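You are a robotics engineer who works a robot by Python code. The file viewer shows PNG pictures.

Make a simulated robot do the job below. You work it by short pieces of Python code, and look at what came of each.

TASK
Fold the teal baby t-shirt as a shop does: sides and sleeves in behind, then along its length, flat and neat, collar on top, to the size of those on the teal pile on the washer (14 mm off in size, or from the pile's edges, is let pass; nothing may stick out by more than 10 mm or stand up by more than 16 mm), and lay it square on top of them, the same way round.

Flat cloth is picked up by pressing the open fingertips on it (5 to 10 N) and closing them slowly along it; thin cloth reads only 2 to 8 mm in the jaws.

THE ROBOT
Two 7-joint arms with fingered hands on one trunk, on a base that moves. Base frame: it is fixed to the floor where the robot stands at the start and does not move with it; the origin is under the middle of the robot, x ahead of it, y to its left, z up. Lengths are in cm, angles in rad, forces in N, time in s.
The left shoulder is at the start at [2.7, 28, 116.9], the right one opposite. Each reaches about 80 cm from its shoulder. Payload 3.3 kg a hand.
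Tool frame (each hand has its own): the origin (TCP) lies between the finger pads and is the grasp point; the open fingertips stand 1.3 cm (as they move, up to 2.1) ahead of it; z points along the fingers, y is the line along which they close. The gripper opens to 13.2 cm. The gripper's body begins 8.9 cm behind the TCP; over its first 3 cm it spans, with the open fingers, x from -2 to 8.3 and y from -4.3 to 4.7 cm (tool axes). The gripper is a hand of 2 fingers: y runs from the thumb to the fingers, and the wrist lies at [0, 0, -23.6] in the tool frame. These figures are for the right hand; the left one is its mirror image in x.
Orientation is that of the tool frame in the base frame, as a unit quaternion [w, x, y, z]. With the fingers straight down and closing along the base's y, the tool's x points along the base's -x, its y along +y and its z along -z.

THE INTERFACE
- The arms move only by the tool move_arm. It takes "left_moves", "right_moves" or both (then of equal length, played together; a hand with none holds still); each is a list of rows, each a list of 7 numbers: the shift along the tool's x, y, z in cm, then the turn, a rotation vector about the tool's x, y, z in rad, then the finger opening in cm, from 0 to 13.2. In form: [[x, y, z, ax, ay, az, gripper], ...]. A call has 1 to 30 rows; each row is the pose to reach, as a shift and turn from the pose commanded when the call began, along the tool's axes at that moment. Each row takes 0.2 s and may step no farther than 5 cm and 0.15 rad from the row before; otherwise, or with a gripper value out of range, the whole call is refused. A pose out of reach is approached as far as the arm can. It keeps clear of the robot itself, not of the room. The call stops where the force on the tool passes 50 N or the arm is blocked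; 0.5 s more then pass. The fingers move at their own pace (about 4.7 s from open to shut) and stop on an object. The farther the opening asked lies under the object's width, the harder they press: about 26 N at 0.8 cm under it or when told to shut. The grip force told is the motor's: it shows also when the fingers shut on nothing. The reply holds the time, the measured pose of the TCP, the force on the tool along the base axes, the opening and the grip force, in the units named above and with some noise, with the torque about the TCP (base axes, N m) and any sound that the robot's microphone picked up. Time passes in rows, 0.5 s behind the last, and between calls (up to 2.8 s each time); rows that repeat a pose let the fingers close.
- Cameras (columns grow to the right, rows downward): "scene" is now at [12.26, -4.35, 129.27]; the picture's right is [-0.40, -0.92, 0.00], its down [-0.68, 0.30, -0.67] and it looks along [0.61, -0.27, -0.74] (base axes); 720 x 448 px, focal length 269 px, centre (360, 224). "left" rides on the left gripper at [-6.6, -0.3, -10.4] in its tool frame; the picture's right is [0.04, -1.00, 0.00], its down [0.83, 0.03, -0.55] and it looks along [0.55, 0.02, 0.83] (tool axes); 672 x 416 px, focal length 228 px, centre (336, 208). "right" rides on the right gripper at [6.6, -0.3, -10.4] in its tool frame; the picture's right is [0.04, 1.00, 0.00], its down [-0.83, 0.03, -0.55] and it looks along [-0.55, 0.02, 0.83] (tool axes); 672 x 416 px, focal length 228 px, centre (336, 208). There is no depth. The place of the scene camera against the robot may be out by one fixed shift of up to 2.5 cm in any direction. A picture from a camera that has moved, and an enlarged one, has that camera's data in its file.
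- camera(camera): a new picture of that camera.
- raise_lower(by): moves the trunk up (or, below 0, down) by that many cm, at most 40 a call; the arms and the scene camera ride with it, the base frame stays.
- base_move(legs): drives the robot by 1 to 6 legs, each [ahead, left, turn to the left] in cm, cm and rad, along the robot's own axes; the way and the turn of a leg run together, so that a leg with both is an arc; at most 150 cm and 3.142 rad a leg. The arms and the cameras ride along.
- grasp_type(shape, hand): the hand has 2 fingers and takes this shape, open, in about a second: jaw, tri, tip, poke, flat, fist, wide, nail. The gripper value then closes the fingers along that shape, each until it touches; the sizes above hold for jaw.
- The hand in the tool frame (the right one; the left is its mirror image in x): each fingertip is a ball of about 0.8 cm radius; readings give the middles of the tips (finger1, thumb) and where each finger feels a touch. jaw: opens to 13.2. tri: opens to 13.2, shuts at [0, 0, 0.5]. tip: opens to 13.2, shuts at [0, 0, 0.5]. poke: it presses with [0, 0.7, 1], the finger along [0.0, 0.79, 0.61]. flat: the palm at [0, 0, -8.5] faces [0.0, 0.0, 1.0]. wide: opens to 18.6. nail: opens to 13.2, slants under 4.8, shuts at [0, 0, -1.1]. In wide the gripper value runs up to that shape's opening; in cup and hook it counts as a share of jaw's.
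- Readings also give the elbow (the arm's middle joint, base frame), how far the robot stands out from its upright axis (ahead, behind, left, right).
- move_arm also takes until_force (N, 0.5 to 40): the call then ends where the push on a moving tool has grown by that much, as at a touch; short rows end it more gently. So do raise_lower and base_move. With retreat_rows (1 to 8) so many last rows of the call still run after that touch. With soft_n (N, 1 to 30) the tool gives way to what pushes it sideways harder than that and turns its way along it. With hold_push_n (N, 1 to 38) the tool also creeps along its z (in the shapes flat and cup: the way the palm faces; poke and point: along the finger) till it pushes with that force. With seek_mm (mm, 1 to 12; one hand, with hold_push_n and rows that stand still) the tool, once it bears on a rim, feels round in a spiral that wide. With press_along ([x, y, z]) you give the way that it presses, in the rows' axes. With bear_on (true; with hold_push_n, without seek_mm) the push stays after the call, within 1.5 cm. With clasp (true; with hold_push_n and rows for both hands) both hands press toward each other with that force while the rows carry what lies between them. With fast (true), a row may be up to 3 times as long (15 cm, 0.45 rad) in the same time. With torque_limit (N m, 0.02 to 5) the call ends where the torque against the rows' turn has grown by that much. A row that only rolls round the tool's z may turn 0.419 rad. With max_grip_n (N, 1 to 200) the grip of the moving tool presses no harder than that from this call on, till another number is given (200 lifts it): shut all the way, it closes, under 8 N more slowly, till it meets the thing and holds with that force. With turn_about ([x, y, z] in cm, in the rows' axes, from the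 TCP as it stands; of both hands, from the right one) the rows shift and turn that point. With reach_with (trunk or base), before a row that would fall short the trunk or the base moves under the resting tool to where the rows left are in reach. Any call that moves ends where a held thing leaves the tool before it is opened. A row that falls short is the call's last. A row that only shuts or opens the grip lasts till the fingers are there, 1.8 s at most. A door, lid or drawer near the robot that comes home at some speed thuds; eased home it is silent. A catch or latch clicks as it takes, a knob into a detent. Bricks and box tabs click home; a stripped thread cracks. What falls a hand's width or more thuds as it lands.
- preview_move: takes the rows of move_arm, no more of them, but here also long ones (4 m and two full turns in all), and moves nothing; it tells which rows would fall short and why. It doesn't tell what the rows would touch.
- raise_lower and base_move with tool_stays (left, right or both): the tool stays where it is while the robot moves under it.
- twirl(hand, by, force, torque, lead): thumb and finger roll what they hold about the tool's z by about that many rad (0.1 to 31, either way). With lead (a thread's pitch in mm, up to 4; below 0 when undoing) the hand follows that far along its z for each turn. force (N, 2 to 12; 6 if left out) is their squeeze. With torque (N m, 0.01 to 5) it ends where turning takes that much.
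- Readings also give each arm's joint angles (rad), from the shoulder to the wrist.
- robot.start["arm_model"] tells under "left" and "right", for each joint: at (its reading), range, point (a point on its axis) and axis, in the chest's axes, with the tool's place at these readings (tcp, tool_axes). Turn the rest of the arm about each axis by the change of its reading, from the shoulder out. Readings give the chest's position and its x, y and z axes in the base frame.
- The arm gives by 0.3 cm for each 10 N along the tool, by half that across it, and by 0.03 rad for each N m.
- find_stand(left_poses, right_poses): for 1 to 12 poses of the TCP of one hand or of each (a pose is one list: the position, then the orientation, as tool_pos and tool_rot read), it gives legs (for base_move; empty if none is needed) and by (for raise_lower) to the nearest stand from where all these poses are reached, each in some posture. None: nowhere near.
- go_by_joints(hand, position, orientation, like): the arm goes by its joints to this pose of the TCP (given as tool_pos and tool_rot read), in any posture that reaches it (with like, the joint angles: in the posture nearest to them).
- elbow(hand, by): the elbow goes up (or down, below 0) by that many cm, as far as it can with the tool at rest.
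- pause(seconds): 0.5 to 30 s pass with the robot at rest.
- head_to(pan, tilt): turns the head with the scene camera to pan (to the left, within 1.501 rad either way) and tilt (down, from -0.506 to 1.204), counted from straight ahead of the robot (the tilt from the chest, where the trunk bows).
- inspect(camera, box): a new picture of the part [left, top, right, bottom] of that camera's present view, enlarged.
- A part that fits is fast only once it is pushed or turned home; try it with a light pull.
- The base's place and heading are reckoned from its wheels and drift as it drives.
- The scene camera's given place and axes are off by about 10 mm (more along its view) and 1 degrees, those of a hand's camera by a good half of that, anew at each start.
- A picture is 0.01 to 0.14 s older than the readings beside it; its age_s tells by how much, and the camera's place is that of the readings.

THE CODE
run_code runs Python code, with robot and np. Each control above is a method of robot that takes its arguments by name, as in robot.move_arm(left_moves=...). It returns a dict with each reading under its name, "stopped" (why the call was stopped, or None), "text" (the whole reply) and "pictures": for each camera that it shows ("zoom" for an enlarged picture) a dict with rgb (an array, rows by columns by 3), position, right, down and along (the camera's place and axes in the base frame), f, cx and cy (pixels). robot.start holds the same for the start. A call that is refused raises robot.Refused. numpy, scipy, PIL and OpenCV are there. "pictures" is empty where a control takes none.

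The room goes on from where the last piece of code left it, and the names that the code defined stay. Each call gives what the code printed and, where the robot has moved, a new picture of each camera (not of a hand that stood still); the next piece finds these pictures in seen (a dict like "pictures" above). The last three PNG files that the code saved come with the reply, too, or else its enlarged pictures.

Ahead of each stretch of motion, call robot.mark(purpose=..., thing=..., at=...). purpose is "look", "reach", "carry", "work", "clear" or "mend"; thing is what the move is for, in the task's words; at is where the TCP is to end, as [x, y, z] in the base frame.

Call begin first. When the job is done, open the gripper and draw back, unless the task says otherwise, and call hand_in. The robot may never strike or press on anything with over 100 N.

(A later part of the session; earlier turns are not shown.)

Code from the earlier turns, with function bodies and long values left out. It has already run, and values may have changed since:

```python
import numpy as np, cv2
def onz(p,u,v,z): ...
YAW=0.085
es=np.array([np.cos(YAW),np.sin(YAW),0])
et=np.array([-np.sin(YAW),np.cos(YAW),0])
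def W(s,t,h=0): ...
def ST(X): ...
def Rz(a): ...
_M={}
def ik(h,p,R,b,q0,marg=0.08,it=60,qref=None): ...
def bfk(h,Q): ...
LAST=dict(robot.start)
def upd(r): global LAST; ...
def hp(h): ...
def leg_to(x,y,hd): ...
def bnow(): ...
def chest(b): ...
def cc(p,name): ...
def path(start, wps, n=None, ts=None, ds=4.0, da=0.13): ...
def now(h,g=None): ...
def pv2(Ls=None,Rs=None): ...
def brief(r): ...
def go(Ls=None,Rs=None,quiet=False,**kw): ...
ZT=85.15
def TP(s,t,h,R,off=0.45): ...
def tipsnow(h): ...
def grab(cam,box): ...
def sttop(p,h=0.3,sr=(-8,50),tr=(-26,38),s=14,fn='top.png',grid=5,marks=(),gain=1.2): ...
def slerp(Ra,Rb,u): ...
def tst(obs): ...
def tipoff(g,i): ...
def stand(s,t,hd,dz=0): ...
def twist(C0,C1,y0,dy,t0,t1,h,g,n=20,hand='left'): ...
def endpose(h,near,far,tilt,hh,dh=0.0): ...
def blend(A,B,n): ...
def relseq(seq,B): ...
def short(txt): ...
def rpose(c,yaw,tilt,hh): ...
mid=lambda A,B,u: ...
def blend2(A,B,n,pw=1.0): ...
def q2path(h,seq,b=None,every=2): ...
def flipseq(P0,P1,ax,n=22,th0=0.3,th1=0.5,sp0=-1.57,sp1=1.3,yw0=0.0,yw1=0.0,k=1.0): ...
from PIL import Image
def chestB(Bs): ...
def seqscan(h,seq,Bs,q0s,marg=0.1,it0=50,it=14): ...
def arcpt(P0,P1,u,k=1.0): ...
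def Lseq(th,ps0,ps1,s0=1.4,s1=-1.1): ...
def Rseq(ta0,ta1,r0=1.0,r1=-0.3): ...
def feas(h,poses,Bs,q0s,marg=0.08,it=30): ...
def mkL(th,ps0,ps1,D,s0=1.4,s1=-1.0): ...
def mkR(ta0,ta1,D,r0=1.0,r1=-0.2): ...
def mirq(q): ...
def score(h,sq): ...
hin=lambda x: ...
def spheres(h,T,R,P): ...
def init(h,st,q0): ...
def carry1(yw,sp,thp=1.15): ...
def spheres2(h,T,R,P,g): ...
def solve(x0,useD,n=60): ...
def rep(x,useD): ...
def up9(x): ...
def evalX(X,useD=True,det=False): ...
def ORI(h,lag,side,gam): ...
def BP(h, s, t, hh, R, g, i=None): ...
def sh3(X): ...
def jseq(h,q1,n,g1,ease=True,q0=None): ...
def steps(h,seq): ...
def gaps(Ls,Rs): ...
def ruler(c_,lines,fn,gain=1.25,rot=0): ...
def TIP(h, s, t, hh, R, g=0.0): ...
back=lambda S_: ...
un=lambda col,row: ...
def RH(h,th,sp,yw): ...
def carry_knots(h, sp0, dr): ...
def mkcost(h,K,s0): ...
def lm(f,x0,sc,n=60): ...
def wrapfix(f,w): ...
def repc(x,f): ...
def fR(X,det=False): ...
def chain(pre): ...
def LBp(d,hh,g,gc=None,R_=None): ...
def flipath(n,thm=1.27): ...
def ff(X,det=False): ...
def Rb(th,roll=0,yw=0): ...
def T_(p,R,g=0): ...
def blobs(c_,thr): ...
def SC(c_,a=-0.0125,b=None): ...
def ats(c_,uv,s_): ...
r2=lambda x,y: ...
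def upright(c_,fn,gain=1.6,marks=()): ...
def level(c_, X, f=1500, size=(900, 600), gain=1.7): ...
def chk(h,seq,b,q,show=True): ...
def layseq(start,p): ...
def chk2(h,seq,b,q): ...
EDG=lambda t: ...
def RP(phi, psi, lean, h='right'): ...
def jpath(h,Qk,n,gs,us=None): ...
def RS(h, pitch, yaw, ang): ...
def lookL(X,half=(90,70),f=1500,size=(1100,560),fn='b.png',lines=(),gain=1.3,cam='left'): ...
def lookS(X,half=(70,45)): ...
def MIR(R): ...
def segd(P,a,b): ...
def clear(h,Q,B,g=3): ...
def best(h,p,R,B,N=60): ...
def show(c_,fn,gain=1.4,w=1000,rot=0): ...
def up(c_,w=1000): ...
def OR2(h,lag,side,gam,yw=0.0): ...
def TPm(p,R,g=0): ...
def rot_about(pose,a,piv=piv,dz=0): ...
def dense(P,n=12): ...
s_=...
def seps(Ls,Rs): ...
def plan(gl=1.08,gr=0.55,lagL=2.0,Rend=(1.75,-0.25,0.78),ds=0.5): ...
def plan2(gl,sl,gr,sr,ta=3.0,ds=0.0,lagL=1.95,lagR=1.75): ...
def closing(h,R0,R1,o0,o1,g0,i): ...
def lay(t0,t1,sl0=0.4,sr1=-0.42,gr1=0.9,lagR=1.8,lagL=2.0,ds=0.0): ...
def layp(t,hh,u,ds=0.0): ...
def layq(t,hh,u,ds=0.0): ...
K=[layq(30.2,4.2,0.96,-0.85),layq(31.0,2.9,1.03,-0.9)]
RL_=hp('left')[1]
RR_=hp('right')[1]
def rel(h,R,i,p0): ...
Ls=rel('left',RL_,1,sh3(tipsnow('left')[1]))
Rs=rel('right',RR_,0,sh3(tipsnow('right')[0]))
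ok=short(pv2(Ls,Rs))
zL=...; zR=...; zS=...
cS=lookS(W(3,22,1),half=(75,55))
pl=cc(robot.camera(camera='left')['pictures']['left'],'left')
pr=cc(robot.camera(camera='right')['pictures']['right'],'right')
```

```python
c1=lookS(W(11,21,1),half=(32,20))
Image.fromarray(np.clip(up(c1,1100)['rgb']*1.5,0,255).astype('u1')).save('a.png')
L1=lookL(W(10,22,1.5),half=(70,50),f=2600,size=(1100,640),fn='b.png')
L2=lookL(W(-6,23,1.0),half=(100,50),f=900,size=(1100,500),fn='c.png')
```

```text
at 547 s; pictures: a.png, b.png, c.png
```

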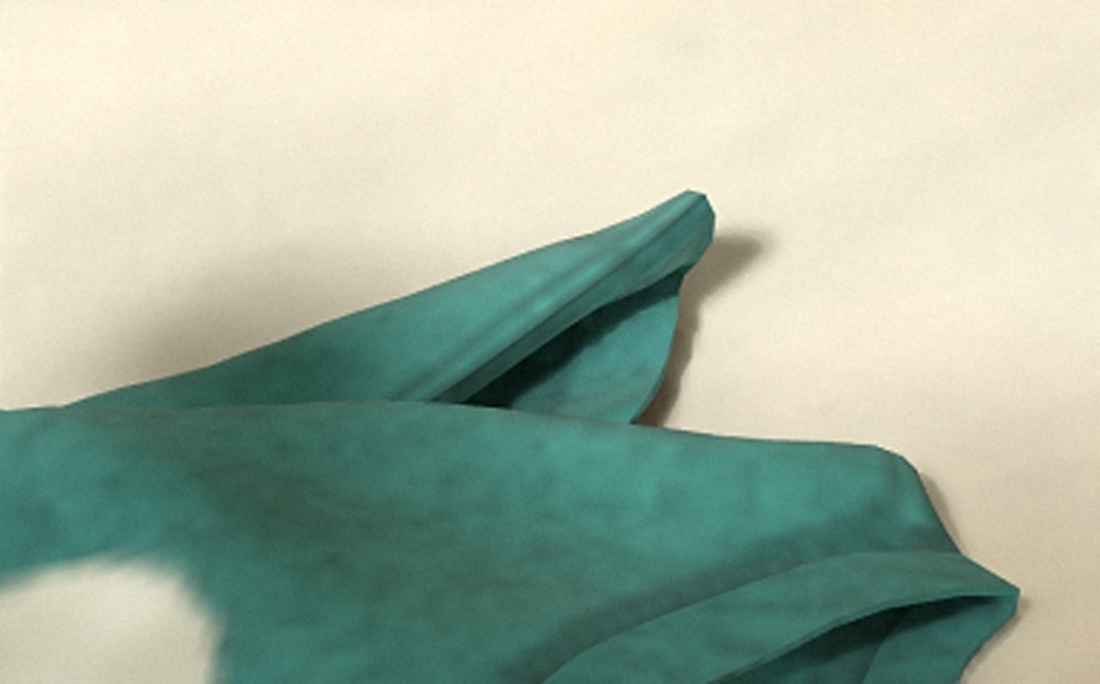

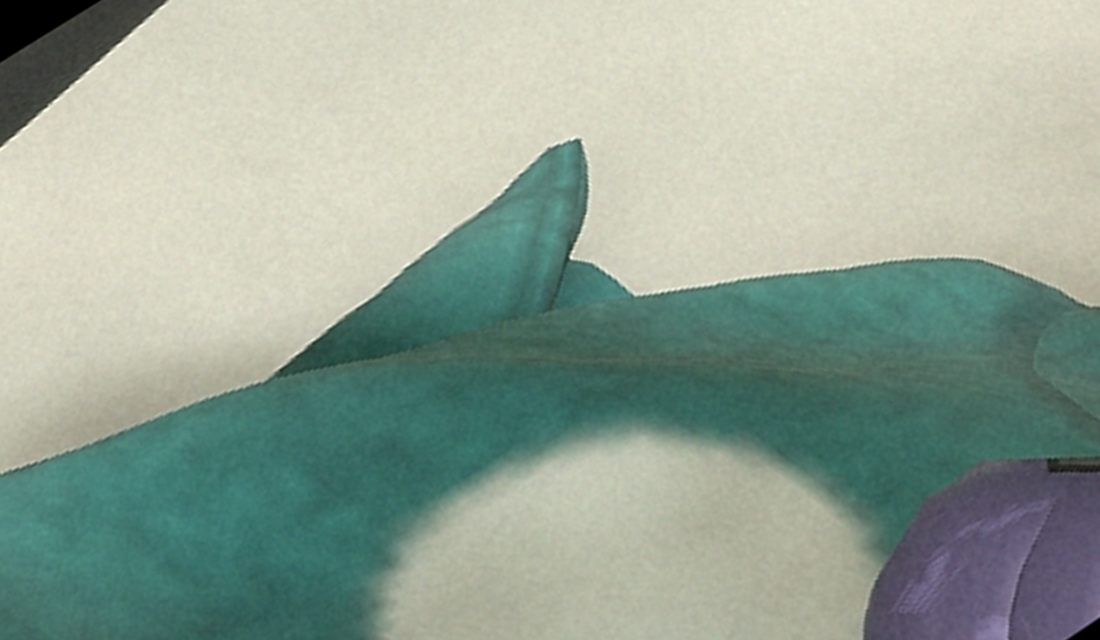

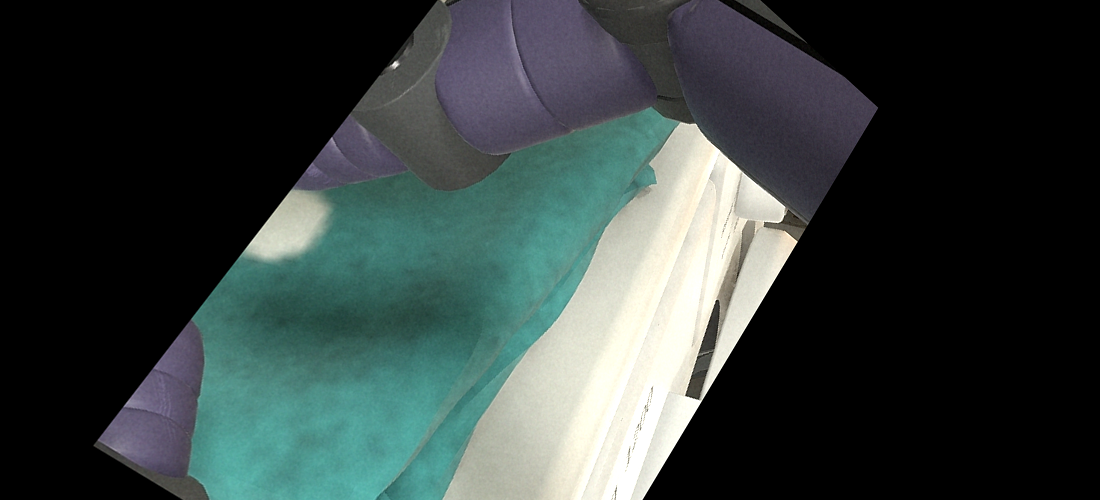

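```python
print(YAW,bnow(),ST(np.r_[bnow()[:2],0]))
R1=lookL(W(11,20,1.5),half=(60,40),f=1800,size=(1000,600),fn='a.png',cam='right')
print('tip',tst([(c1k:=up(c1,1100),697,192),(L1,578,140)]))
print('fold emerges',tst([(c1k,70,405),(L1,275,378)]))
print('shoulder',tst([(c1k,890,452),(L1,975,261)]))
for uv in [(685,265),(675,340),(635,420)]: print('hem',sh3(onz(c1k,*uv,ZT+0.4)))
for uv in [(1018,595),(955,548),(890,452),(760,440),(635,423),(440,403)]: print('edge',sh3(onz(c1k,*uv,ZT+1.0)))
B0=bnow()
import itertools
for bs in [B0,stand(-45,-5,YAW+0.2),stand(-45,0,YAW+0.2),stand(-44,-8,YAW+0.4),stand(-44,3,YAW+0.4)]:
    print('base',ST(np.r_[bs[:2],0]).round(1),round(bs[2]-YAW,2))
    for yw in (1.57,1.9,2.2):
        R=RS('right',0.45,yw,0);print('  R',yw,best('right',TP(12.3,19.8,1.4,R),R,bs),best('right',TP(5.5,19.8,1.6,R),R,bs))
    for pit,yw in ((1.1,0),(1.1,-0.5),(1.25,-1.57)):
        R=RS('left',pit,yw,0);print('  L',pit,yw,best('left',TP(8,16,1,R),R,bs),best('left',TP(3,20,11,R),R,bs))
```

```text
0.085 (-1.24, -21.51, 0.878, 0.09999999999999432) [-46.77753939  -0.45533922]
tip (array([13.07, 19.47,  2.08]), array([0.02, 0.02]))
fold emerges (array([ 8.21, 26.56,  2.87]), array([0.06, 0.06]))
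shoulder (array([ 9.07, 16.05,  1.02]), array([0., 0.]))
hem [13.3  19.96  0.4 ]
hem [11.8  19.74  0.4 ]
hem [10.26 19.93  0.4 ]
edge [ 6.55 13.86  1.  ]
edge [ 7.36 14.84  1.  ]
edge [ 9.08 16.05  1.  ]
edge [ 9.31 17.88  1.  ]
edge [ 9.62 19.67  1.  ]
edge [10.   22.47  1.  ]
base [-46.8  -0.5] 0.79
  R 1.57 (np.float64(4.4), array([ 0.5 ,  0.55,  0.05,  1.31, -1.17, -0.16,  2.05]), np.float64(26.4), np.float64(2.4), np.float64(12.2)) (np.float64(4.6), array([ 0.88,  1.1 , -1.3 ,  1.78, -0.16,  0.01,  2.71]), np.float64(24.7), np.float64(2.6), np.float64(17.3))
  R 1.9 (np.float64(4.4), array([ 1.08,  0.71, -0.96,  0.71, -1.07,  0.64,  1.92]), np.float64(27.2), np.float64(2.4), np.float64(14.9)) (np.float64(4.6), array([ 0.73,  0.85, -0.67,  1.34, -0.92,  0.36,  2.21]), np.float64(25.0), np.float64(2.6), np.float64(15.4))
  R 2.2 None (np.float64(4.6), array([ 1.38,  0.78, -1.94,  1.02, -0.15,  1.02,  2.59]), np.float64(24.3), np.float64(2.6), np.float64(15.7))
  L 1.1 0 None None
  L 1.1 -0.5 None None
  L 1.25 -1.57 None None
base [-45.  -5.] 0.2
  R 1.57 None (np.float64(4.6), array([ 1.26, -0.17, -1.59,  0.48, -0.4 ,  0.55,  2.58]), np.float64(24.7), np.float64(2.6), np.float64(4.3))
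  R 1.9 None None
  R 2.2 None None
  L 1.1 0 (np.float64(7.5), array([ 1.84,  0.06, -2.19,  1.32, -0.82, -0.05, -2.02]), np.float64(21.3), np.float64(7.7), np.float64(8.2)) (np.float64(9.2), array([ 2.1 ,  0.31, -2.06,  1.69, -1.  , -0.01, -1.95]), np.float64(20.1), np.float64(17.7), np.float64(10.4))
  L 1.1 -0.5 (np.float64(6.6), array([ 1.78,  0.23, -2.1 ,  1.29, -0.71,  0.1 , -2.67]), np.float64(17.1), np.float64(7.7), np.float64(10.5)) (np.float64(6.4), array([ 2.16,  0.41, -2.25,  1.67, -0.67,  0.21, -2.5 ]), np.float64(17.8), np.float64(17.7), np.float64(11.6))
  L 1.25 -1.57 (np.float64(3.9), array([ 1.33, -0.21,  0.27,  0.25, -0.12, -1.57,  0.05]), np.float64(16.1), np.float64(8.4), np.float64(6.1)) (np.float64(6.1), array([ 1.95,  0.06, -2.26,  0.76, -1.12,  0.99,  2.21]), np.float64(16.7), np.float64(18.4), np.float64(8.0))
base [-45.  -0.] 0.2
  R 1.57 None (np.float64(4.6), array([ 1.09, -0.05, -0.79,  0.58, -0.96,  0.12,  1.9 ]), np.float64(24.7), np.float64(2.6), np.float64(6.0))
  R 1.9 None None
  R 2.2 None None
  L 1.1 0 (np.float64(7.7), array([ 1.69, -0.01, -1.89,  1.17, -1.06, -0.2 , -2.14]), np.float64(16.9), np.float64(7.7), np.float64(7.2)) (np.float64(9.2), array([ 2.11,  0.16, -2.05,  1.65, -1.  ,  0.01, -1.83]), np.float64(20.1), np.float64(17.7), np.float64(8.4))
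  L 1.1 -0.5 (np.float64(6.6), array([ 1.84,  0.06, -2.24,  1.28, -0.6 ,  0.13, -2.48]), np.float64(17.6), np.float64(7.7), np.float64(8.3)) (np.float64(10.2), array([ 2.07,  0.33, -2.06,  1.65, -0.83,  0.13, -2.45]), np.float64(17.8), np.float64(17.7), np.float64(10.8))
  L 1.25 -1.57 None (np.float64(7.2), array([ 1.97,  0.01, -2.21,  0.83, -1.05,  0.93,  2.37]), np.float64(16.7), np.float64(18.4), np.float64(7.1))
base [-44.  -8.] 0.4
  R 1.57 (np.float64(2.1), array([ 1.28, -0.1 , -1.83,  0.25, -0.12,  0.73,  2.9 ]), np.float64(26.4), np.float64(2.4), np.float64(5.3)) (np.float64(4.6), array([ 0.97,  0.09, -0.81,  0.91, -0.78, -0.04,  2.12]), np.float64(24.7), np.float64(2.6), np.float64(7.2))
  R 1.9 None None
  R 2.2 None None
  L 1.1 0 (np.float64(6.4), array([ 1.54, -0.08, -1.59,  0.85, -1.1 , -0.27, -2.67]), np.float64(20.9), np.float64(7.7), np.float64(6.3)) (np.float64(7.3), array([ 1.93,  0.16, -1.84,  1.39, -1.1 ,  0.  , -2.27]), np.float64(20.1), np.float64(17.7), np.float64(9.0))
  L 1.1 -0.5 (np.float64(5.7), array([ 1.43, -0.06, -1.19,  0.59, -1.18, -0.26,  2.72]), np.float64(16.7), np.float64(7.7), np.float64(6.6)) (np.float64(6.7), array([ 2.07,  0.2 , -2.19,  1.37, -0.65,  0.37, -2.67]), np.float64(17.8), np.float64(17.7), np.float64(9.3))
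  L 1.25 -1.57 None (np.float64(3.1), array([ 1.51, -0.25,  0.37,  0.25, -0.37, -1.79,  0.18]), np.float64(14.8), np.float64(18.4), np.float64(5.8))
base [-44.   3.] 0.4
  R 1.57 (np.float64(4.4), array([ 1.  ,  0.29, -0.67,  0.81, -1.01,  0.12,  1.97]), np.float64(26.4), np.float64(2.4), np.float64(10.2)) (np.float64(4.6), array([ 0.68,  0.25, -0.35,  1.29, -1.13, -0.23,  2.05]), np.float64(24.7), np.float64(2.6), np.float64(8.6))
  R 1.9 None (np.float64(4.6), array([ 1.27,  0.39, -1.54,  0.93, -0.59,  0.72,  2.37]), np.float64(25.0), np.float64(2.6), np.float64(11.7))
  R 2.2 None None
  L 1.1 0 None (np.float64(5.5), array([ 1.93, -0.13, -1.79,  1.29, -1.17, -0.02, -2.09]), np.float64(20.1), np.float64(17.7), np.float64(4.9))
  L 1.1 -0.5 (np.float64(2.1), array([ 1.68, -0.3 , -2.04,  0.79, -0.79,  0.25, -2.76]), np.float64(17.8), np.float64(7.7), np.float64(3.2)) (np.float64(7.6), array([ 2.05, -0.02, -2.07,  1.37, -0.73,  0.27, -2.48]), np.float64(17.8), np.float64(17.7), np.float64(6.2))
  L 1.25 -1.57 None None
at 547 s; pictures: a.png
```

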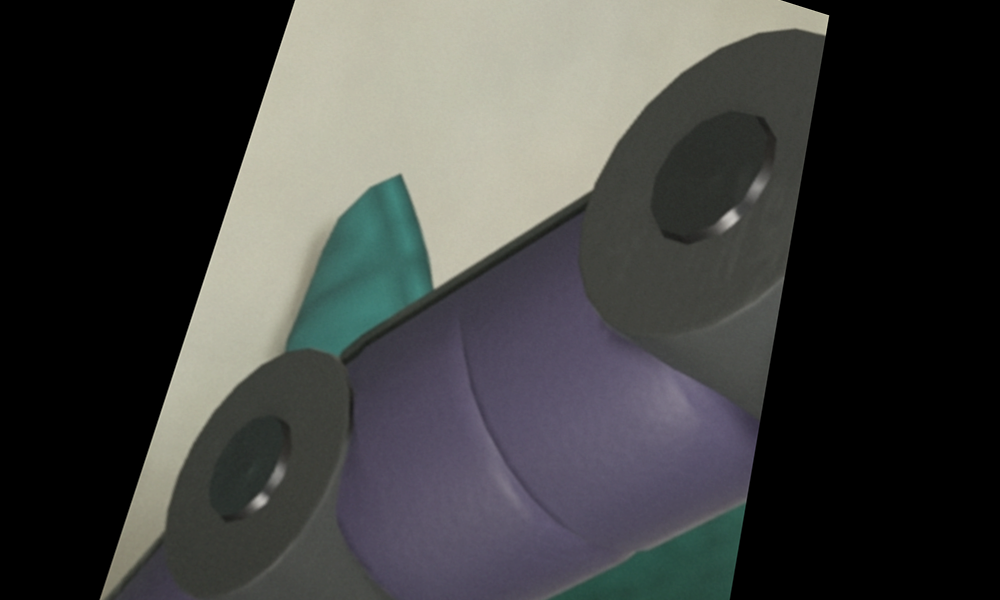

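```python
HD=np.arctan2(es[1],es[0]);print(HD,_M['left'][5].round(2).tolist(),_M['right'][5].round(2).tolist())
for h in ('left','right'):
    p,R=hp(h);print(h,'z',np.round([R[:,2]@es,R[:,2]@et,R[2,2]],2),'y',np.round([R[:,1]@es,R[:,1]@et,R[2,1]],2),'x',np.round([R[:,0]@es,R[:,0]@et,R[2,0]],2))
import time
t0=time.time()
def fmt(b): return None if b is None else (float(b[0]),b[1].tolist())
for bs_ in [(-44,-6,0),(-44,-12,0),(-44,-6,-0.2),(-44,0,-0.2),(-44,-12,0.2)]:
    bs=stand(bs_[0],bs_[1],HD+bs_[2]);print('base',bs_)
    for yw in (1.57,1.9):
        R=RS('right',0.45,yw,0);print('  R',yw,fmt(best('right',TP(12.3,20.3,1.4,R),R,bs)),fmt(best('right',TP(5.5,20.3,1.6,R),R,bs)))
    for pit,yw in ((0.7,0),(0.9,0),(0.7,-0.5),(0.9,-0.5)):
        R=RS('left',pit,yw,0);print('  L',pit,yw,fmt(best('left',TP(8,16,1,R),R,bs)),fmt(best('left',TP(3.5,20,10,R),R,bs)))
print(time.time()-t0)
```

```text
0.085 [[-1.15, 2.97], [-0.4, 2.57], [-2.57, 2.57], [0.03, 2.51], [-1.47, 1.47], [-2.01, 2.01], [-3.0, 3.0]] [[-1.15, 2.97], [-0.4, 2.57], [-2.57, 2.57], [0.03, 2.51], [-1.47, 1.47], [-2.01, 2.01], [-3.0, 3.0]]
left z [ 0.92 -0.32 -0.24] y [ 0.18  0.87 -0.47] x [-0.36 -0.39 -0.85]
right z [ 0.74  0.19 -0.64] y [ 0.42 -0.88  0.21] x [0.52 0.42 0.74]
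base (-44, -6, 0)
  R 1.57 None None
  R 1.9 None None
  L 0.7 0 (6.6, [1.6, 0.59, -1.97, 1.97, -0.9, -1.0, -1.96]) (3.6, [1.93, 0.7, -1.98, 2.33, -1.29, -0.83, -1.54])
  L 0.9 0 (8.4, [1.71, 0.54, -1.96, 1.87, -1.02, -0.66, -1.9]) (6.2, [2.13, 0.66, -2.12, 2.21, -1.1, -0.46, -1.68])
  L 0.7 -0.5 (4.8, [0.43, 0.43, -0.09, 1.85, -1.23, -0.8, 2.67]) (5.7, [-0.74, 2.27, 0.3, 2.23, -0.05, -0.38, -2.72])
  L 0.9 -0.5 (4.1, [1.57, 0.83, -1.8, 1.84, -0.7, -0.37, -2.8]) (5.9, [1.5, 1.04, -1.29, 2.09, -1.17, -0.29, -2.68])
base (-44, -12, 0)
  R 1.57 None None
  R 1.9 None None
  L 0.7 0 (6.6, [0.27, 0.33, -0.1, 2.01, -0.72, -1.26, 2.55]) (3.6, [0.35, 0.41, -0.34, 2.33, 0.95, -1.74, 1.14])
  L 0.9 0 (8.4, [1.76, 0.73, -2.05, 1.91, -0.86, -0.62, -2.1]) (6.3, [2.07, 0.94, -2.04, 2.2, -1.1, -0.46, -1.97])
  L 0.7 -0.5 (5.1, [0.45, 0.77, -0.27, 1.83, -1.02, -0.52, 2.75]) (4.0, [-0.58, 2.33, -0.09, 2.15, 0.24, -0.19, -2.8])
  L 0.9 -0.5 (4.2, [1.9, 0.88, -2.34, 1.83, -0.38, -0.2, -2.79]) (6.1, [-0.65, 2.18, 0.39, 2.07, -0.4, -0.05, -2.7])
base (-44, -6, -0.2)
  R 1.57 None None
  R 1.9 None None
  L 0.7 0 (6.2, [0.37, 0.68, -0.92, 2.2, 1.12, -1.42, 1.67]) None
  L 0.9 0 (6.8, [0.19, 0.15, -0.03, 2.16, -0.11, -1.67, 1.93]) None
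  L 0.7 -0.5 (2.7, [-1.02, 2.39, 0.01, 2.15, 0.47, -0.6, -2.82]) None
  L 0.9 -0.5 (4.6, [1.38, 1.18, -1.58, 2.08, -0.79, -0.5, -2.77]) (3.4, [2.27, -0.1, 2.19, 2.34, 1.25, -0.29, -2.43])
base (-44, 0, -0.2)
  R 1.57 None None
  R 1.9 None None
  L 0.7 0 (3.8, [0.55, 0.71, -0.97, 2.16, 0.12, -1.53, 2.7]) None
  L 0.9 0 (6.0, [0.34, 0.32, -0.44, 2.1, 0.08, -1.71, 2.17]) None
  L 0.7 -0.5 (3.1, [1.79, 0.95, -2.41, 2.16, -0.07, -0.75, -2.81]) None
  L 0.9 -0.5 (3.2, [1.97, 0.8, -2.41, 2.09, -0.47, -0.53, -2.42]) (2.6, [2.19, 1.1, -2.15, 2.38, -0.94, -0.39, -2.27])
base (-44, -12, 0.2)
  R 1.57 None None
  R 1.9 None None
  L 0.7 0 (6.6, [1.69, 0.49, -2.15, 1.78, -0.49, -0.75, -2.31]) (8.5, [1.93, 0.73, -2.05, 2.09, -0.78, -0.68, -2.17])
  L 0.9 0 (8.4, [1.38, 0.51, -1.45, 1.59, -1.04, -0.67, -2.51]) (9.9, [2.04, 0.62, -2.07, 1.94, -0.9, -0.35, -2.09])
  L 0.7 -0.5 (6.6, [0.7, 0.47, -0.39, 1.53, -1.08, -0.57, 2.52]) (3.9, [-0.95, 2.36, 0.54, 1.92, -0.06, -0.09, -2.81])
  L 0.9 -0.5 (4.2, [0.97, 0.47, -0.63, 1.38, -1.25, -0.57, 2.76]) (4.6, [2.09, 0.77, -2.25, 1.81, -0.54, 0.04, -2.77])
2.2268073558807373
at 547 s; pictures: none, as the robot has not moved
```

```python
def follow(h,wps,b0,b1,q=None,st=None):
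    # first leg is made while the base goes b0->b1 (approximated), the rest at b1
    q=np.array(LAST[h+'_joint angles']) if q is None else q
    st=now(h) if st is None else st
    sq=path(st,wps[:1],n=8);E=[];Q=[]
    for i,(p,R,g) in enumerate(sq):
        b=tuple(np.array(b0)+(np.array(b1)-np.array(b0))*(i+1)/8)
        q,e,P=ik(h,p,R,b,q,marg=0.08,it=30);E.append(e)
    for (p,R,g) in wps:
        q,e,P=ik(h,p,R,b1,q,marg=0.1,it=40);E.append(e);Q.append(q)
    return max(E[:8]),max(E[8:]),np.array(Q)
t0=time.time();res=[]
for hd,bt,dz in itertools.product((0.35,0.5,0.65,0.79),(-8,-3,2),(0,-6)):
    b=stand(-44,bt,HD+hd,dz);oL=[];oR=[]
    for pit,yw in ((0.65,0),(0.8,0),(0.65,-0.4),(0.8,-0.4),(0.95,-0.2)):
        R=RS('left',pit,yw,0);w=[T_((7,17,5),R),T_((8,16,1),R),T_((3.5,20,10),R)]
        e0,e1,Q=follow('left',w,B0,b)
        if e1<0.15: oL.append((pit,yw,round(e0,1),Q[1].round(1).tolist()))
    for pit,yw,an in ((0.45,1.57,0),(0.45,1.57,0.4),(0.45,1.57,-0.4),(0.7,1.57,0),(0.45,1.8,0)):
        R=RS('right',pit,yw,an);w=[T_((14,17,6),R),T_((12.3,20.3,1.4),R),T_((5.5,20.3,1.6),R)]
        e0,e1,Q=follow('right',w,B0,b)
        if e1<0.15: oR.append((pit,yw,an,round(e0,1),Q[1].round(1).tolist()))
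    print(hd,bt,dz,'L',[o[:3] for o in oL],oL[-1][3] if oL else '','R',[o[:4] for o in oR],oR[0][4] if oR else '')
print(time.time()-t0)
```

```text
0.35 -8 0 L [(0.65, 0, np.float64(0.0)), (0.65, -0.4, np.float64(0.0))] [0.7, 0.2, -0.6, 1.4, -0.8, -0.7, 2.4] R [] 
0.35 -8 -6 L [(0.8, 0, np.float64(0.0))] [0.9, -0.0, -0.4, 1.5, -1.2, -1.3, 2.9] R [(0.45, 1.57, 0, np.float64(0.0)), (0.45, 1.57, -0.4, np.float64(0.0))] [1.4, -0.1, -2.2, 0.3, 0.2, 0.7, -2.9]
0.35 -3 0 L [(0.65, 0, np.float64(0.0)), (0.8, 0, np.float64(0.0))] [0.8, 0.0, -0.8, 1.4, -0.7, -1.2, 2.8] R [(0.45, 1.57, 0, np.float64(0.0)), (0.45, 1.57, -0.4, np.float64(0.0)), (0.7, 1.57, 0, np.float64(0.0))] [1.3, 0.0, -2.3, 0.5, 0.4, 0.6, -2.9]
0.35 -3 -6 L [(0.65, 0, np.float64(0.0)), (0.8, 0, np.float64(0.0))] [0.9, -0.1, -0.6, 1.5, -1.0, -1.4, 2.9] R [(0.45, 1.57, 0, np.float64(0.0)), (0.45, 1.57, -0.4, np.float64(0.0)), (0.7, 1.57, 0, np.float64(0.0))] [1.6, 0.1, -2.3, 0.8, 0.3, 0.5, -2.9]
0.35 2 0 L [(0.65, 0, np.float64(0.0)), (0.8, 0, np.float64(0.0))] [0.8, -0.1, -0.9, 1.4, -0.5, -1.3, 2.8] R [(0.45, 1.57, -0.4, np.float64(0.0)), (0.7, 1.57, 0, np.float64(0.0))] [1.4, 0.3, -2.2, 0.9, 0.2, 0.5, -2.7]
0.35 2 -6 L [(0.65, 0, np.float64(0.0)), (0.8, 0, np.float64(0.0))] [0.9, -0.2, -0.7, 1.4, -0.9, -1.4, 2.9] R [(0.45, 1.57, -0.4, np.float64(0.0)), (0.7, 1.57, 0, np.float64(0.0))] [1.6, 0.4, -2.1, 1.1, 0.1, 0.5, -2.7]
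0.5 -8 0 L [(0.65, 0, np.float64(0.0)), (0.8, 0, np.float64(0.0)), (0.65, -0.4, np.float64(0.0)), (0.8, -0.4, np.float64(0.0))] [1.0, -0.0, -0.7, 1.0, -0.9, -0.6, 2.4] R [(0.45, 1.57, 0, np.float64(0.0)), (0.45, 1.57, -0.4, np.float64(0.0)), (0.7, 1.57, 0, np.float64(0.0))] [1.4, 0.2, -2.4, 0.7, 0.4, 0.4, -2.8]
0.5 -8 -6 L [(0.65, -0.4, np.float64(0.0))] [1.0, 0.1, -0.6, 1.3, -1.0, -0.6, 2.5] R [(0.45, 1.57, 0, np.float64(0.0)), (0.45, 1.57, -0.4, np.float64(0.0)), (0.7, 1.57, 0, np.float64(0.0))] [1.6, 0.3, -2.3, 1.0, 0.3, 0.4, -2.9]
0.5 -3 0 L [(0.65, 0, np.float64(0.0)), (0.8, 0, np.float64(0.0)), (0.65, -0.4, np.float64(0.0))] [0.8, -0.0, -0.8, 1.2, -0.7, -0.7, 2.3] R [(0.45, 1.57, -0.4, np.float64(0.0)), (0.7, 1.57, 0, np.float64(0.0))] [1.5, 0.4, -2.2, 1.0, 0.3, 0.4, -2.7]
0.5 -3 -6 L [(0.65, 0, np.float64(0.0))] [0.9, -0.1, -0.9, 1.4, -0.5, -1.1, 2.7] R [(0.45, 1.57, -0.4, np.float64(0.0)), (0.7, 1.57, 0, np.float64(0.0))] [1.6, 0.5, -2.1, 1.2, 0.1, 0.3, -2.7]
0.5 2 0 L [(0.65, 0, np.float64(0.0)), (0.8, 0, np.float64(0.0)), (0.65, -0.4, np.float64(0.0))] [0.8, -0.1, -0.8, 1.2, -0.6, -0.7, 2.3] R [(0.45, 1.57, -0.4, np.float64(0.0))] [1.5, 0.5, -2.2, 1.2, 0.3, 0.3, -2.8]
0.5 2 -6 L [(0.65, 0, np.float64(0.0))] [0.9, -0.2, -1.0, 1.4, -0.4, -1.2, 2.6] R [(0.45, 1.57, -0.4, np.float64(0.0)), (0.7, 1.57, 0, np.float64(0.0))] [1.6, 0.6, -2.1, 1.4, 0.1, 0.3, -2.8]
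0.65 -8 0 L [(0.65, 0, np.float64(0.0)), (0.8, 0, np.float64(0.0)), (0.65, -0.4, np.float64(0.0)), (0.8, -0.4, np.float64(0.0))] [1.2, -0.3, -0.8, 0.6, -0.8, -0.5, 2.2] R [(0.45, 1.57, -0.4, np.float64(0.0)), (0.7, 1.57, 0, np.float64(0.0))] [1.5, 0.5, -2.2, 1.1, 0.3, 0.2, -2.6]
0.65 -8 -6 L [(0.65, 0, np.float64(0.0)), (0.65, -0.4, np.float64(0.0)), (0.8, -0.4, np.float64(0.0))] [1.3, -0.2, -0.8, 0.7, -1.0, -0.5, 2.4] R [(0.45, 1.57, -0.4, np.float64(0.0)), (0.7, 1.57, 0, np.float64(0.0))] [1.6, 0.6, -2.1, 1.3, 0.1, 0.2, -2.7]
0.65 -3 0 L [(0.65, 0, np.float64(0.0)), (0.65, -0.4, np.float64(0.0)), (0.8, -0.4, np.float64(0.0))] [1.1, -0.3, -0.9, 0.7, -0.8, -0.5, 2.3] R [(0.45, 1.57, -0.4, np.float64(0.0))] [1.5, 0.6, -2.3, 1.3, 0.3, 0.2, -2.7]
0.65 -3 -6 L [(0.65, 0, np.float64(0.0)), (0.65, -0.4, np.float64(0.0)), (0.8, -0.4, np.float64(0.0))] [1.2, -0.3, -0.8, 0.8, -1.0, -0.6, 2.5] R [(0.45, 1.57, -0.4, np.float64(0.0)), (0.7, 1.57, 0, np.float64(0.0))] [1.6, 0.7, -2.2, 1.5, 0.1, 0.2, -2.7]
0.65 2 0 L [(0.65, -0.4, np.float64(0.0))] [0.9, -0.3, -0.9, 0.9, -0.6, -0.6, 2.2] R [(0.45, 1.57, -0.4, np.float64(0.0))] [1.5, 0.8, -2.3, 1.5, 0.3, 0.2, -2.8]
0.65 2 -6 L [(0.65, -0.4, np.float64(0.0))] [1.0, -0.3, -0.8, 1.0, -0.8, -0.7, 2.4] R [(0.45, 1.57, -0.4, np.float64(0.0))] [1.7, 0.9, -2.2, 1.6, 0.1, 0.2, -2.8]
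0.79 -8 0 L []  R [(0.45, 1.57, -0.4, np.float64(0.0))] [1.5, 0.7, -2.3, 1.4, 0.3, 0.1, -2.7]
0.79 -8 -6 L [(0.65, 0, np.float64(0.0)), (0.65, -0.4, np.float64(0.0))] [1.5, -0.3, -1.6, 0.6, -0.6, 0.1, 2.9] R [(0.45, 1.57, -0.4, np.float64(0.0)), (0.7, 1.57, 0, np.float64(0.0))] [1.7, 0.8, -2.2, 1.5, 0.1, 0.1, -2.7]
0.79 -3 0 L []  R [(0.45, 1.57, -0.4, np.float64(0.0))] [1.6, 0.9, -2.3, 1.5, 0.3, 0.1, -2.8]
0.79 -3 -6 L []  R [(0.45, 1.57, -0.4, np.float64(0.0))] [1.7, 1.0, -2.2, 1.7, 0.1, 0.1, -2.8]
0.79 2 0 L []  R [] 
0.79 2 -6 L []  R [(0.45, 1.57, -0.4, np.float64(0.0))] [1.7, 1.1, -2.2, 1.8, 0.1, 0.1, -2.9]
5.370553016662598
at 547 s; pictures: none, as the robot has not moved
```

```python
import linecache,re
print([ (k,v) for k,v in LAST.items() if 'stand' in k])
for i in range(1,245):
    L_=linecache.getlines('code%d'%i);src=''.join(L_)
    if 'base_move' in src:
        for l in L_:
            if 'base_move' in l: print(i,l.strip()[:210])
```

```text
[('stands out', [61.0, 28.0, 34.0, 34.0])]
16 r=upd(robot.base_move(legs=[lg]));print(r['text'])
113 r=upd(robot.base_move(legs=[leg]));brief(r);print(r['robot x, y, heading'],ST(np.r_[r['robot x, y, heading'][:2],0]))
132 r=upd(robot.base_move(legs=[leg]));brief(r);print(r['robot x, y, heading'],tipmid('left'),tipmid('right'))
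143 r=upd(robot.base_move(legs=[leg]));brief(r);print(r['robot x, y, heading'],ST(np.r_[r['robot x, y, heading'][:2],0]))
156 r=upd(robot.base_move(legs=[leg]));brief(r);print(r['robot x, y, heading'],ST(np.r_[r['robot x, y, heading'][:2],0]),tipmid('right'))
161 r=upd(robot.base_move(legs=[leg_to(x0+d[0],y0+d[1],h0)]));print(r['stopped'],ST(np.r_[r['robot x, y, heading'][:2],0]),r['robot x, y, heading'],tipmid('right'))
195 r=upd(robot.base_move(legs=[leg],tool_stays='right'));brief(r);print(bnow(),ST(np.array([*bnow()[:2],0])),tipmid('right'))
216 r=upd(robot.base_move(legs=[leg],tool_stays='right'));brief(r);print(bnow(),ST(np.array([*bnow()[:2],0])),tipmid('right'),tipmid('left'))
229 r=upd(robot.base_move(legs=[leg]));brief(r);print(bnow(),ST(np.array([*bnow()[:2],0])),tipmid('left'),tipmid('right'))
at 547 s; pictures: none, as the robot has not moved
```

```python
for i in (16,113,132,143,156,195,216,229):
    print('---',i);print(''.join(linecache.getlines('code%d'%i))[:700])
for k,v in list(globals().items()):
    if isinstance(v,tuple) and len(v)==4 and all(isinstance(a,(int,float,np.floating)) for a in v) and abs(v[2])<2: print(k,ST(np.r_[v[:2],0]).round(1),round(v[2]-HD,2),v[3])
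print(robot.start.get('stands out'),[l for l in robot.start['text'].split('\n') if 'stands' in l])
```

```text
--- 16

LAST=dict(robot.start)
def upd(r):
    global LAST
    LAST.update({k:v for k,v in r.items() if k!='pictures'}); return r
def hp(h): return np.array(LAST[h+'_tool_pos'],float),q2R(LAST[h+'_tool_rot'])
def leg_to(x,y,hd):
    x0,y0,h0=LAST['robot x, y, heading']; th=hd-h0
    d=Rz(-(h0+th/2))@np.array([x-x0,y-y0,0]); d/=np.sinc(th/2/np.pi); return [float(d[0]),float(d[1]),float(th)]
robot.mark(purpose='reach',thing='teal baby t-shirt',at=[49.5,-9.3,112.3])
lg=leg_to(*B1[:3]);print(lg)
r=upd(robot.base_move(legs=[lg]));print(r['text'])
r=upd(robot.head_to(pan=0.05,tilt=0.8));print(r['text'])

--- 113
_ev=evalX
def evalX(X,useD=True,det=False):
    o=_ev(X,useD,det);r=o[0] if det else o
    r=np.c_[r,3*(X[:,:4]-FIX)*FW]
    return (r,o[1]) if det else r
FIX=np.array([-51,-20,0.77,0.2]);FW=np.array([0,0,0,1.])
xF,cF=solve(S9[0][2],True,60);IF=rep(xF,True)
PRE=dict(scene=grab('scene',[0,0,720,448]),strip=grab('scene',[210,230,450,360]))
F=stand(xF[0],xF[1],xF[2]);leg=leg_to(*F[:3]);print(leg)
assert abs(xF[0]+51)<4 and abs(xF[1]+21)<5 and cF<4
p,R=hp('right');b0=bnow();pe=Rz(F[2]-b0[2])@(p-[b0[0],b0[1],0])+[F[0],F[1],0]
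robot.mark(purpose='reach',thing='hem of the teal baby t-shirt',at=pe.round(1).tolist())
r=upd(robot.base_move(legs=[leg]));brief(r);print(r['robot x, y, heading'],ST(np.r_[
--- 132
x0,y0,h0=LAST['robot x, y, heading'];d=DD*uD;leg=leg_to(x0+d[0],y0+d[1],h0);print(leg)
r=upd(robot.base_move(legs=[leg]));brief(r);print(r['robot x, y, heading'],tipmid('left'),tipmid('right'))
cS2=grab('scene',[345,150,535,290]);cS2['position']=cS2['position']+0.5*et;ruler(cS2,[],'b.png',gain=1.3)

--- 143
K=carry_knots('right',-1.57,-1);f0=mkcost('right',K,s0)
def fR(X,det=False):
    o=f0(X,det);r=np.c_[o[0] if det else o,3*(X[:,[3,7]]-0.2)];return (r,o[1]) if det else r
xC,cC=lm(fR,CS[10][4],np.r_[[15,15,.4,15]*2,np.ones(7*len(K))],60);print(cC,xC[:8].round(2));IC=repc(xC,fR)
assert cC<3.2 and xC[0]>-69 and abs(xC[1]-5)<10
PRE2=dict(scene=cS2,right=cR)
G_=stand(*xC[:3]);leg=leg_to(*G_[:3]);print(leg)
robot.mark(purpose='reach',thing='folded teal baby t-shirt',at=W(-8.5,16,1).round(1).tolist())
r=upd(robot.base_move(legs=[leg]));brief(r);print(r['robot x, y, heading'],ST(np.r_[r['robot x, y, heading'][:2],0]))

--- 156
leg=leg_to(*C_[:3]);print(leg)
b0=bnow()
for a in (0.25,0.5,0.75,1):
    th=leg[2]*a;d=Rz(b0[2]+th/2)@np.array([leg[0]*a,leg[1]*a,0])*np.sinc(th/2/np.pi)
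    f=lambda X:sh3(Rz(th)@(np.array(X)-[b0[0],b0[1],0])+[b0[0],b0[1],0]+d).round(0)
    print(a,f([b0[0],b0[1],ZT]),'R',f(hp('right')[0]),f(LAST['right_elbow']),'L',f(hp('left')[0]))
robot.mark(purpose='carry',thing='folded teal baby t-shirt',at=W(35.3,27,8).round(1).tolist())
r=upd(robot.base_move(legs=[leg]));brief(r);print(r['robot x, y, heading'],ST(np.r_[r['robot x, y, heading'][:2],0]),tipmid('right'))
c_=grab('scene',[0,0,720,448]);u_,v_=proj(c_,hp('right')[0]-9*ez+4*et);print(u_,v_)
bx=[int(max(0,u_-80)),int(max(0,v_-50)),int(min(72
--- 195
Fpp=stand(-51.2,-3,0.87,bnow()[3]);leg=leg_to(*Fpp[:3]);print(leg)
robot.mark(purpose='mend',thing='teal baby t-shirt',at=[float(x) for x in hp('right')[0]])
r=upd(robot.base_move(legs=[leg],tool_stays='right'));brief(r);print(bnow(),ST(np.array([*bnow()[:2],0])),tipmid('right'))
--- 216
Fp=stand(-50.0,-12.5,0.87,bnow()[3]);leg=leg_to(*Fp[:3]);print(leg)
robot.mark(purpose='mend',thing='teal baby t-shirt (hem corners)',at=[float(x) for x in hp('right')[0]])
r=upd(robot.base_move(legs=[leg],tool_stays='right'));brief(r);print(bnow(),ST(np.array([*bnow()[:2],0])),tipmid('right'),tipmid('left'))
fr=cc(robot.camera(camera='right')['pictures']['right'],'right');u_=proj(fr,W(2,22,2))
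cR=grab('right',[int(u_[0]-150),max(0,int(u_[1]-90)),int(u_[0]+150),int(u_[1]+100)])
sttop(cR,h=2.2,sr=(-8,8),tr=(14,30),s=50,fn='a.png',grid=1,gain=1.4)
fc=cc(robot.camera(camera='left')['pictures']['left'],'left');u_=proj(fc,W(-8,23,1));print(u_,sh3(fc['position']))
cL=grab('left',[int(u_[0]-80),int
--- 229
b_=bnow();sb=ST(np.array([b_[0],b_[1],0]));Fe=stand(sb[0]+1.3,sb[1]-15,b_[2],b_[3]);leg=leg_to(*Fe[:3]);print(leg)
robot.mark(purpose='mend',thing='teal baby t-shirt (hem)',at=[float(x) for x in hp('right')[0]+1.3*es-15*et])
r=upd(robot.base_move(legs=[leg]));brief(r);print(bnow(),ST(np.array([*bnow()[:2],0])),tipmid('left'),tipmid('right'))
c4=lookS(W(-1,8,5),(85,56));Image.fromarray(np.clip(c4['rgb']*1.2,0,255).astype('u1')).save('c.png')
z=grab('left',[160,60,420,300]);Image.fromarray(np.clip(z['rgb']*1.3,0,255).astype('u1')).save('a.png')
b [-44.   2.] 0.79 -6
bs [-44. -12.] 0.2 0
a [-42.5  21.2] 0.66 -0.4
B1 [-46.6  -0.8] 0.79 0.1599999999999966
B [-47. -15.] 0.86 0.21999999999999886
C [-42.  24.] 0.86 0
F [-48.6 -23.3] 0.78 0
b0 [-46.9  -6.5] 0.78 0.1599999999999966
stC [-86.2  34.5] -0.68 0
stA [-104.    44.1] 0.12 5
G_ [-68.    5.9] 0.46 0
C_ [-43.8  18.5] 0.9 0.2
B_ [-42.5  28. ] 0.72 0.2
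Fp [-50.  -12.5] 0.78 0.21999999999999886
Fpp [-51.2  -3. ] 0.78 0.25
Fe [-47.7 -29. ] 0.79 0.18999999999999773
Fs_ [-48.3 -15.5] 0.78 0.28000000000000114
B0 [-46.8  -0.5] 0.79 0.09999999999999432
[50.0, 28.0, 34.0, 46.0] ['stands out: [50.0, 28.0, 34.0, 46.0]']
at 547 s; pictures: none, as the robot has not moved
```

```python
idx=[i for i in range(120,238) if 'go(' in (s_:=''.join(linecache.getlines('code%d'%i))) and ('max_grip' in s_ or 'hold_push' in s_)]
print(idx)
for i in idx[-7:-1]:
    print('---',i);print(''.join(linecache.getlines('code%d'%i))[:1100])
```

```text
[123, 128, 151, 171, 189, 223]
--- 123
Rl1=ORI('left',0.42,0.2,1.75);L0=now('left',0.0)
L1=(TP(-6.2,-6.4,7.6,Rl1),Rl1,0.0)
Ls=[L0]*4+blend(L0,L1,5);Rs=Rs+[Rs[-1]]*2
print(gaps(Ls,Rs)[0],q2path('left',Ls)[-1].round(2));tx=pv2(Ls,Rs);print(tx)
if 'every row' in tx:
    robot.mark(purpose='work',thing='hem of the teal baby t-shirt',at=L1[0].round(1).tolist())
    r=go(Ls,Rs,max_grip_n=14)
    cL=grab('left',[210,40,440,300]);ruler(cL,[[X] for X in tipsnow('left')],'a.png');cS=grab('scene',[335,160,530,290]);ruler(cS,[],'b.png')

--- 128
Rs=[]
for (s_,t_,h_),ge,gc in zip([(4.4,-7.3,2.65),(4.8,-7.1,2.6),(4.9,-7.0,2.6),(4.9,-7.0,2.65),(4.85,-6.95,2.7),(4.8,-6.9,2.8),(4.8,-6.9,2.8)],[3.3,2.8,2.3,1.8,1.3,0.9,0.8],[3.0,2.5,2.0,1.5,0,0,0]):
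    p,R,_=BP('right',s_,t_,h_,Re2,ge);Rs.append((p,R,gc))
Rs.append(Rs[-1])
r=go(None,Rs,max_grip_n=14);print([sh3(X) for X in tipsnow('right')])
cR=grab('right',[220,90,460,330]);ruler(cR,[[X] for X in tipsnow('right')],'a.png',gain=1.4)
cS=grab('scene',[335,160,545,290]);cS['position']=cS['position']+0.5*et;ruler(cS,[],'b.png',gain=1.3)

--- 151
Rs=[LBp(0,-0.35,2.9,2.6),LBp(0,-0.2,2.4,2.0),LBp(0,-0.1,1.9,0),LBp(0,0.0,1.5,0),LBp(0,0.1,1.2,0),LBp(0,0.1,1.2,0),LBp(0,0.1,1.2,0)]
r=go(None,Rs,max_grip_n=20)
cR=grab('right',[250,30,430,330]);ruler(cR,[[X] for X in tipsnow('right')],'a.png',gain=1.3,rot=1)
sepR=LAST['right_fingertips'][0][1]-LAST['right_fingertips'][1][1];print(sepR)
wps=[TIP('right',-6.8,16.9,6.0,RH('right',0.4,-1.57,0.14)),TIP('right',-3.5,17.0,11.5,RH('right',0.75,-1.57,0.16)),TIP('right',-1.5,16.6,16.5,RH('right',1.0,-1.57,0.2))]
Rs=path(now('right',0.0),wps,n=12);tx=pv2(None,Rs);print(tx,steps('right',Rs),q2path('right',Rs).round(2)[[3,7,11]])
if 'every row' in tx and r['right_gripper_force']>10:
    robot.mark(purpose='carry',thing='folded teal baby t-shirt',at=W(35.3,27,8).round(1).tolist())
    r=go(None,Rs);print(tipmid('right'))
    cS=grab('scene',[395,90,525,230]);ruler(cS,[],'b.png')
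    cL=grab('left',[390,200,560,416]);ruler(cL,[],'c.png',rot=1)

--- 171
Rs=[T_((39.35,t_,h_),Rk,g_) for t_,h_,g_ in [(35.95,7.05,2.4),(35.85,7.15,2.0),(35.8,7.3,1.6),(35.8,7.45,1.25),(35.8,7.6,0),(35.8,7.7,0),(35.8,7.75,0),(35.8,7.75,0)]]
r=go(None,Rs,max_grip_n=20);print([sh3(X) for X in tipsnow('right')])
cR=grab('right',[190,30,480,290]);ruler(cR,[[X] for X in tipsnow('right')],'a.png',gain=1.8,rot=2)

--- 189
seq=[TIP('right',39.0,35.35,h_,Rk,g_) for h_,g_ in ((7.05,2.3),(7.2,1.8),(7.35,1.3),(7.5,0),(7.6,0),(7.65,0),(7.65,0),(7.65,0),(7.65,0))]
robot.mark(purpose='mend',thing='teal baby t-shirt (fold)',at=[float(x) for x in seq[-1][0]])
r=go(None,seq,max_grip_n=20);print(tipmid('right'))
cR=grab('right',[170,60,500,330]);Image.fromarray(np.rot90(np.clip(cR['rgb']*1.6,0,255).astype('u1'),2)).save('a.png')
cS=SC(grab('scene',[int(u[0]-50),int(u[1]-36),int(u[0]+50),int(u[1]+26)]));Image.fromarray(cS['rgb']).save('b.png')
at 547 s; pictures: none, as the robot has not moved
```

```python
def ride(h,b0,b1):
    p,R=hp(h);M=Rz(b1[2]-b0[2]);return (M@(p-[b0[0],b0[1],0])+[b1[0],b1[1],0],M@R,LAST[h+'_width'])
def tst2(b,RLp,RRp,RL2=None):
    o={}
    RL2=RLp if RL2 is None else RL2
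    wl=[T_((7.6,16,5),RLp,2.5),T_((7.9,16,1),RLp,2.5),T_((6.5,17.5,6),slerp(RLp,RL2,0.5),0),T_((3.5,20,10),RL2,0)]
    wr=[T_((15.5,12,4),RRp,3),T_((15.5,12,4),RRp,3),T_((12.5,20.5,1.4),RRp,3),T_((5.5,20.3,1.6),RRp,0)]
    S={}
    for h,w in (('left',wl),('right',wr)):
        st=ride(h,B0,b);sq=path(st,w[:1],n=8)+w[1:]
        E,Q=chk2(h,sq,b,np.array(LAST[h+'_joint angles']));print(h,E.round(2),Q[-4:].round(2).tolist(),[x.round(1) for x in clear(h,Q[-4:],b)])
        c,Cx=chest(b);T,R,P,A=bfk(h,Q[-4:]);S[h],rad=spheres2(h,(c+T@Cx.T)[None],(Cx@R)[None],(c+P@Cx.T)[None],[a[2] for a in w])
    d=np.linalg.norm(S['left'][0][:,:,None]-S['right'][0][:,None],axis=-1)-rad[:,None]-rad;print('gap',d.min((1,2)).round(1))
for b_ in [(-45,-7,0.48,0.1),(-45,-5,0.45,0.1)]:
    b=stand(b_[0],b_[1],HD+b_[2],b_[3]);print(b_,sh3(ride('left',B0,b)[0]),sh3(ride('right',B0,b)[0]))
    tst2(b,RS('left',0.72,0.1,0),RS('right',0.48,1.65,-0.15),RS('left',0.6,-0.3,0))
```

```text
(-45, -7, 0.48, 0.1) [ 4.11 10.48  7.7 ] [14.44  6.27  8.27]
left [0.   0.   0.   0.   0.   0.   0.   0.   0.01 0.   0.  ] [[0.87, -0.07, -0.82, 1.37, -0.45, -1.2, 2.57], [0.87, -0.04, -0.95, 1.29, -0.34, -1.08, 2.58], [0.81, 0.02, -0.65, 1.47, -0.72, -1.03, 2.53], [0.81, 0.07, -0.35, 1.57, -1.19, -0.88, 2.59]] [array([22. , 22.1, 17.6, 12. ]), array([ 8.8,  4.8,  9.2, 12.6]), array([4.6, 4.8, 5.9, 7. ])]
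right [0.   0.   0.   0.   0.   0.   0.   0.01 0.01 0.14 0.  ] [[1.47, 0.36, -2.25, 0.74, 0.34, 0.7, -2.84], [1.47, 0.36, -2.25, 0.74, 0.34, 0.7, -2.84], [1.3, 0.02, -2.09, 0.3, 0.17, 0.79, -2.92], [1.53, 0.21, -2.36, 1.07, 0.34, 0.28, -2.81]] [array([34.9, 34.9, 25.9, 24.2]), array([5.4, 5.4, 2.8, 2.9]), array([11.9, 11.9,  7.2, 10.3])]
gap [3.9 4.5 1.6 3.8]
(-45, -5, 0.45, 0.1) [ 4.62 11.    7.7 ] [14.81  6.48  8.27]
left [0.   0.   0.   0.   0.   0.   0.   0.   0.01 0.   0.01] [[0.86, -0.07, -0.85, 1.41, -0.4, -1.24, 2.58], [0.86, -0.04, -0.99, 1.32, -0.3, -1.13, 2.61], [0.79, 0.02, -0.66, 1.52, -0.68, -1.08, 2.54], [0.76, 0.03, -0.31, 1.63, -1.22, -0.96, 2.61]] [array([21.1, 20.9, 17.4, 11.6]), array([ 8.8,  4.8,  9.2, 12.6]), array([4.4, 4.8, 5.6, 6.2])]
right [0.   0.   0.   0.   0.   0.   0.   0.01 0.01 0.02 0.  ] [[1.47, 0.36, -2.24, 0.74, 0.34, 0.74, -2.86], [1.47, 0.36, -2.24, 0.74, 0.34, 0.74, -2.86], [1.31, 0.04, -2.14, 0.33, 0.24, 0.8, -2.88], [1.55, 0.21, -2.43, 1.09, 0.4, 0.28, -2.78]] [array([34.9, 34.9, 25.9, 24.2]), array([5.4, 5.4, 2.8, 2.9]), array([11.9, 11.9,  7.5, 10.3])]
gap [3.9 4.5 1.6 3.8]
at 547 s; pictures: none, as the robot has not moved
```

```python
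bT=stand(-44.7,-5,HD+0.5,bnow()[3])
RLs=RS('left',0.72,0.1,0);RRt=RS('right',0.5,1.6,-0.2)
tst2(bT,RLs,RRt,RS('left',0.6,-0.3,0))
leg=leg_to(*bT[:3]);print(leg)
robot.mark(purpose='mend',thing='teal baby t-shirt (far shoulder and hem flap)',at=[float(x) for x in TP(7.6,16,4.5,RLs)])
r=upd(robot.base_move(legs=[leg]));brief(r);print(bnow(),ST(np.r_[bnow()[:2],0]))
r=upd(robot.head_to(pan=-0.15,tilt=0.62))
Ls=path(now('left'),[T_((7.5,15.9,4.6),RLs,2.5)],n=13)
Rs=path(now('right'),[T_((16,10,5.0),RRt,3.0)],n=13)
print(steps('left',Ls),steps('right',Rs),short(pv2(Ls,Rs)),gaps(Ls,Rs));print(q2path('left',Ls)[-1].round(2),q2path('right',Rs).round(2)[[3,7,12]])
```

```text
left [0.   0.   0.   0.   0.   0.   0.   0.   0.01 0.   0.  ] [[0.87, -0.12, -0.87, 1.35, -0.39, -1.21, 2.55], [0.87, -0.1, -1.0, 1.26, -0.29, -1.09, 2.57], [0.81, -0.03, -0.69, 1.47, -0.66, -1.05, 2.51], [0.79, 0.0, -0.36, 1.58, -1.17, -0.94, 2.56]] [array([21.6, 21.7, 17.6, 11.8]), array([ 8.8,  4.8,  9.2, 12.6]), array([3.7, 4. , 5. , 5.9])]
right [0.   0.   0.   0.   0.   0.   0.03 0.   0.   0.   0.  ] [[1.56, 0.5, -2.29, 1.03, 0.28, 0.54, -2.85], [1.56, 0.5, -2.29, 1.03, 0.28, 0.54, -2.85], [1.45, 0.25, -2.23, 0.81, 0.24, 0.48, -2.8], [1.56, 0.34, -2.29, 1.29, 0.24, 0.15, -2.85]] [array([34.7, 34.7, 25.7, 24. ]), array([5.6, 5.6, 3. , 3.2]), array([13.5, 13.5, 10.6, 11.8])]
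gap [3.8 4.5 1.4 3.8]
[-1.0832722440616773, -4.896533510484569, -0.29300000000000004]
t=548.5 stopped=None
L st=[ 4.04 13.53] h=7.72 F=[2.7, 1.6, -1.2] w=1.94 g=0.0 q=[0.64, 0.05, -0.45, 1.39, -0.85, -0.29, 2.54] tips=[[0.02, 1.84, 0.52], [-0.02, -1.89, 0.5]]
R st=[14.44  9.51] h=8.24 F=[-0.1, -0.3, 0.8] w=1.92 g=0.1 q=[1.81, -0.19, -2.1, 1.11, -1.4, -0.42, -1.55] tips=[[-0.02, 1.79, 0.52], [0.02, -1.91, 0.49]]
stops so far: 1
(1.27, -26.18, 0.588, 0.09999999999999432) [-44.67307348  -5.32157219]
(np.float64(0.37), np.float64(0.062)) (np.float64(0.26), np.float64(0.109)) every row is in reach (array([3.1, 3.3, 3.4, 3.7, 4.1, 4.3, 4.4, 4.6, 4.8, 5.2, 5.4, 5.2, 5.2]), {'left': array([5.7, 5.5, 5.3, 5.1, 4.9, 4.7, 4.6, 4.4, 4.2, 4.1, 3.9, 3.8, 3.7]), 'right': array([6.5, 6.3, 6.1, 6. , 5.8, 5.6, 5.3, 5. , 4.8, 4.5, 4.2, 3.9, 3.7])})
[ 0.87 -0.12 -0.88  1.35 -0.38 -1.2   2.55] [[ 1.88  0.24 -2.14  1.62 -0.88 -0.61 -1.89]
 [ 1.84  0.55 -2.3   1.66 -0.17 -0.33 -2.58]
 [ 1.59  0.57 -2.28  1.09  0.25  0.55 -2.87]]
at 550 s; pictures: scene, right, left
```

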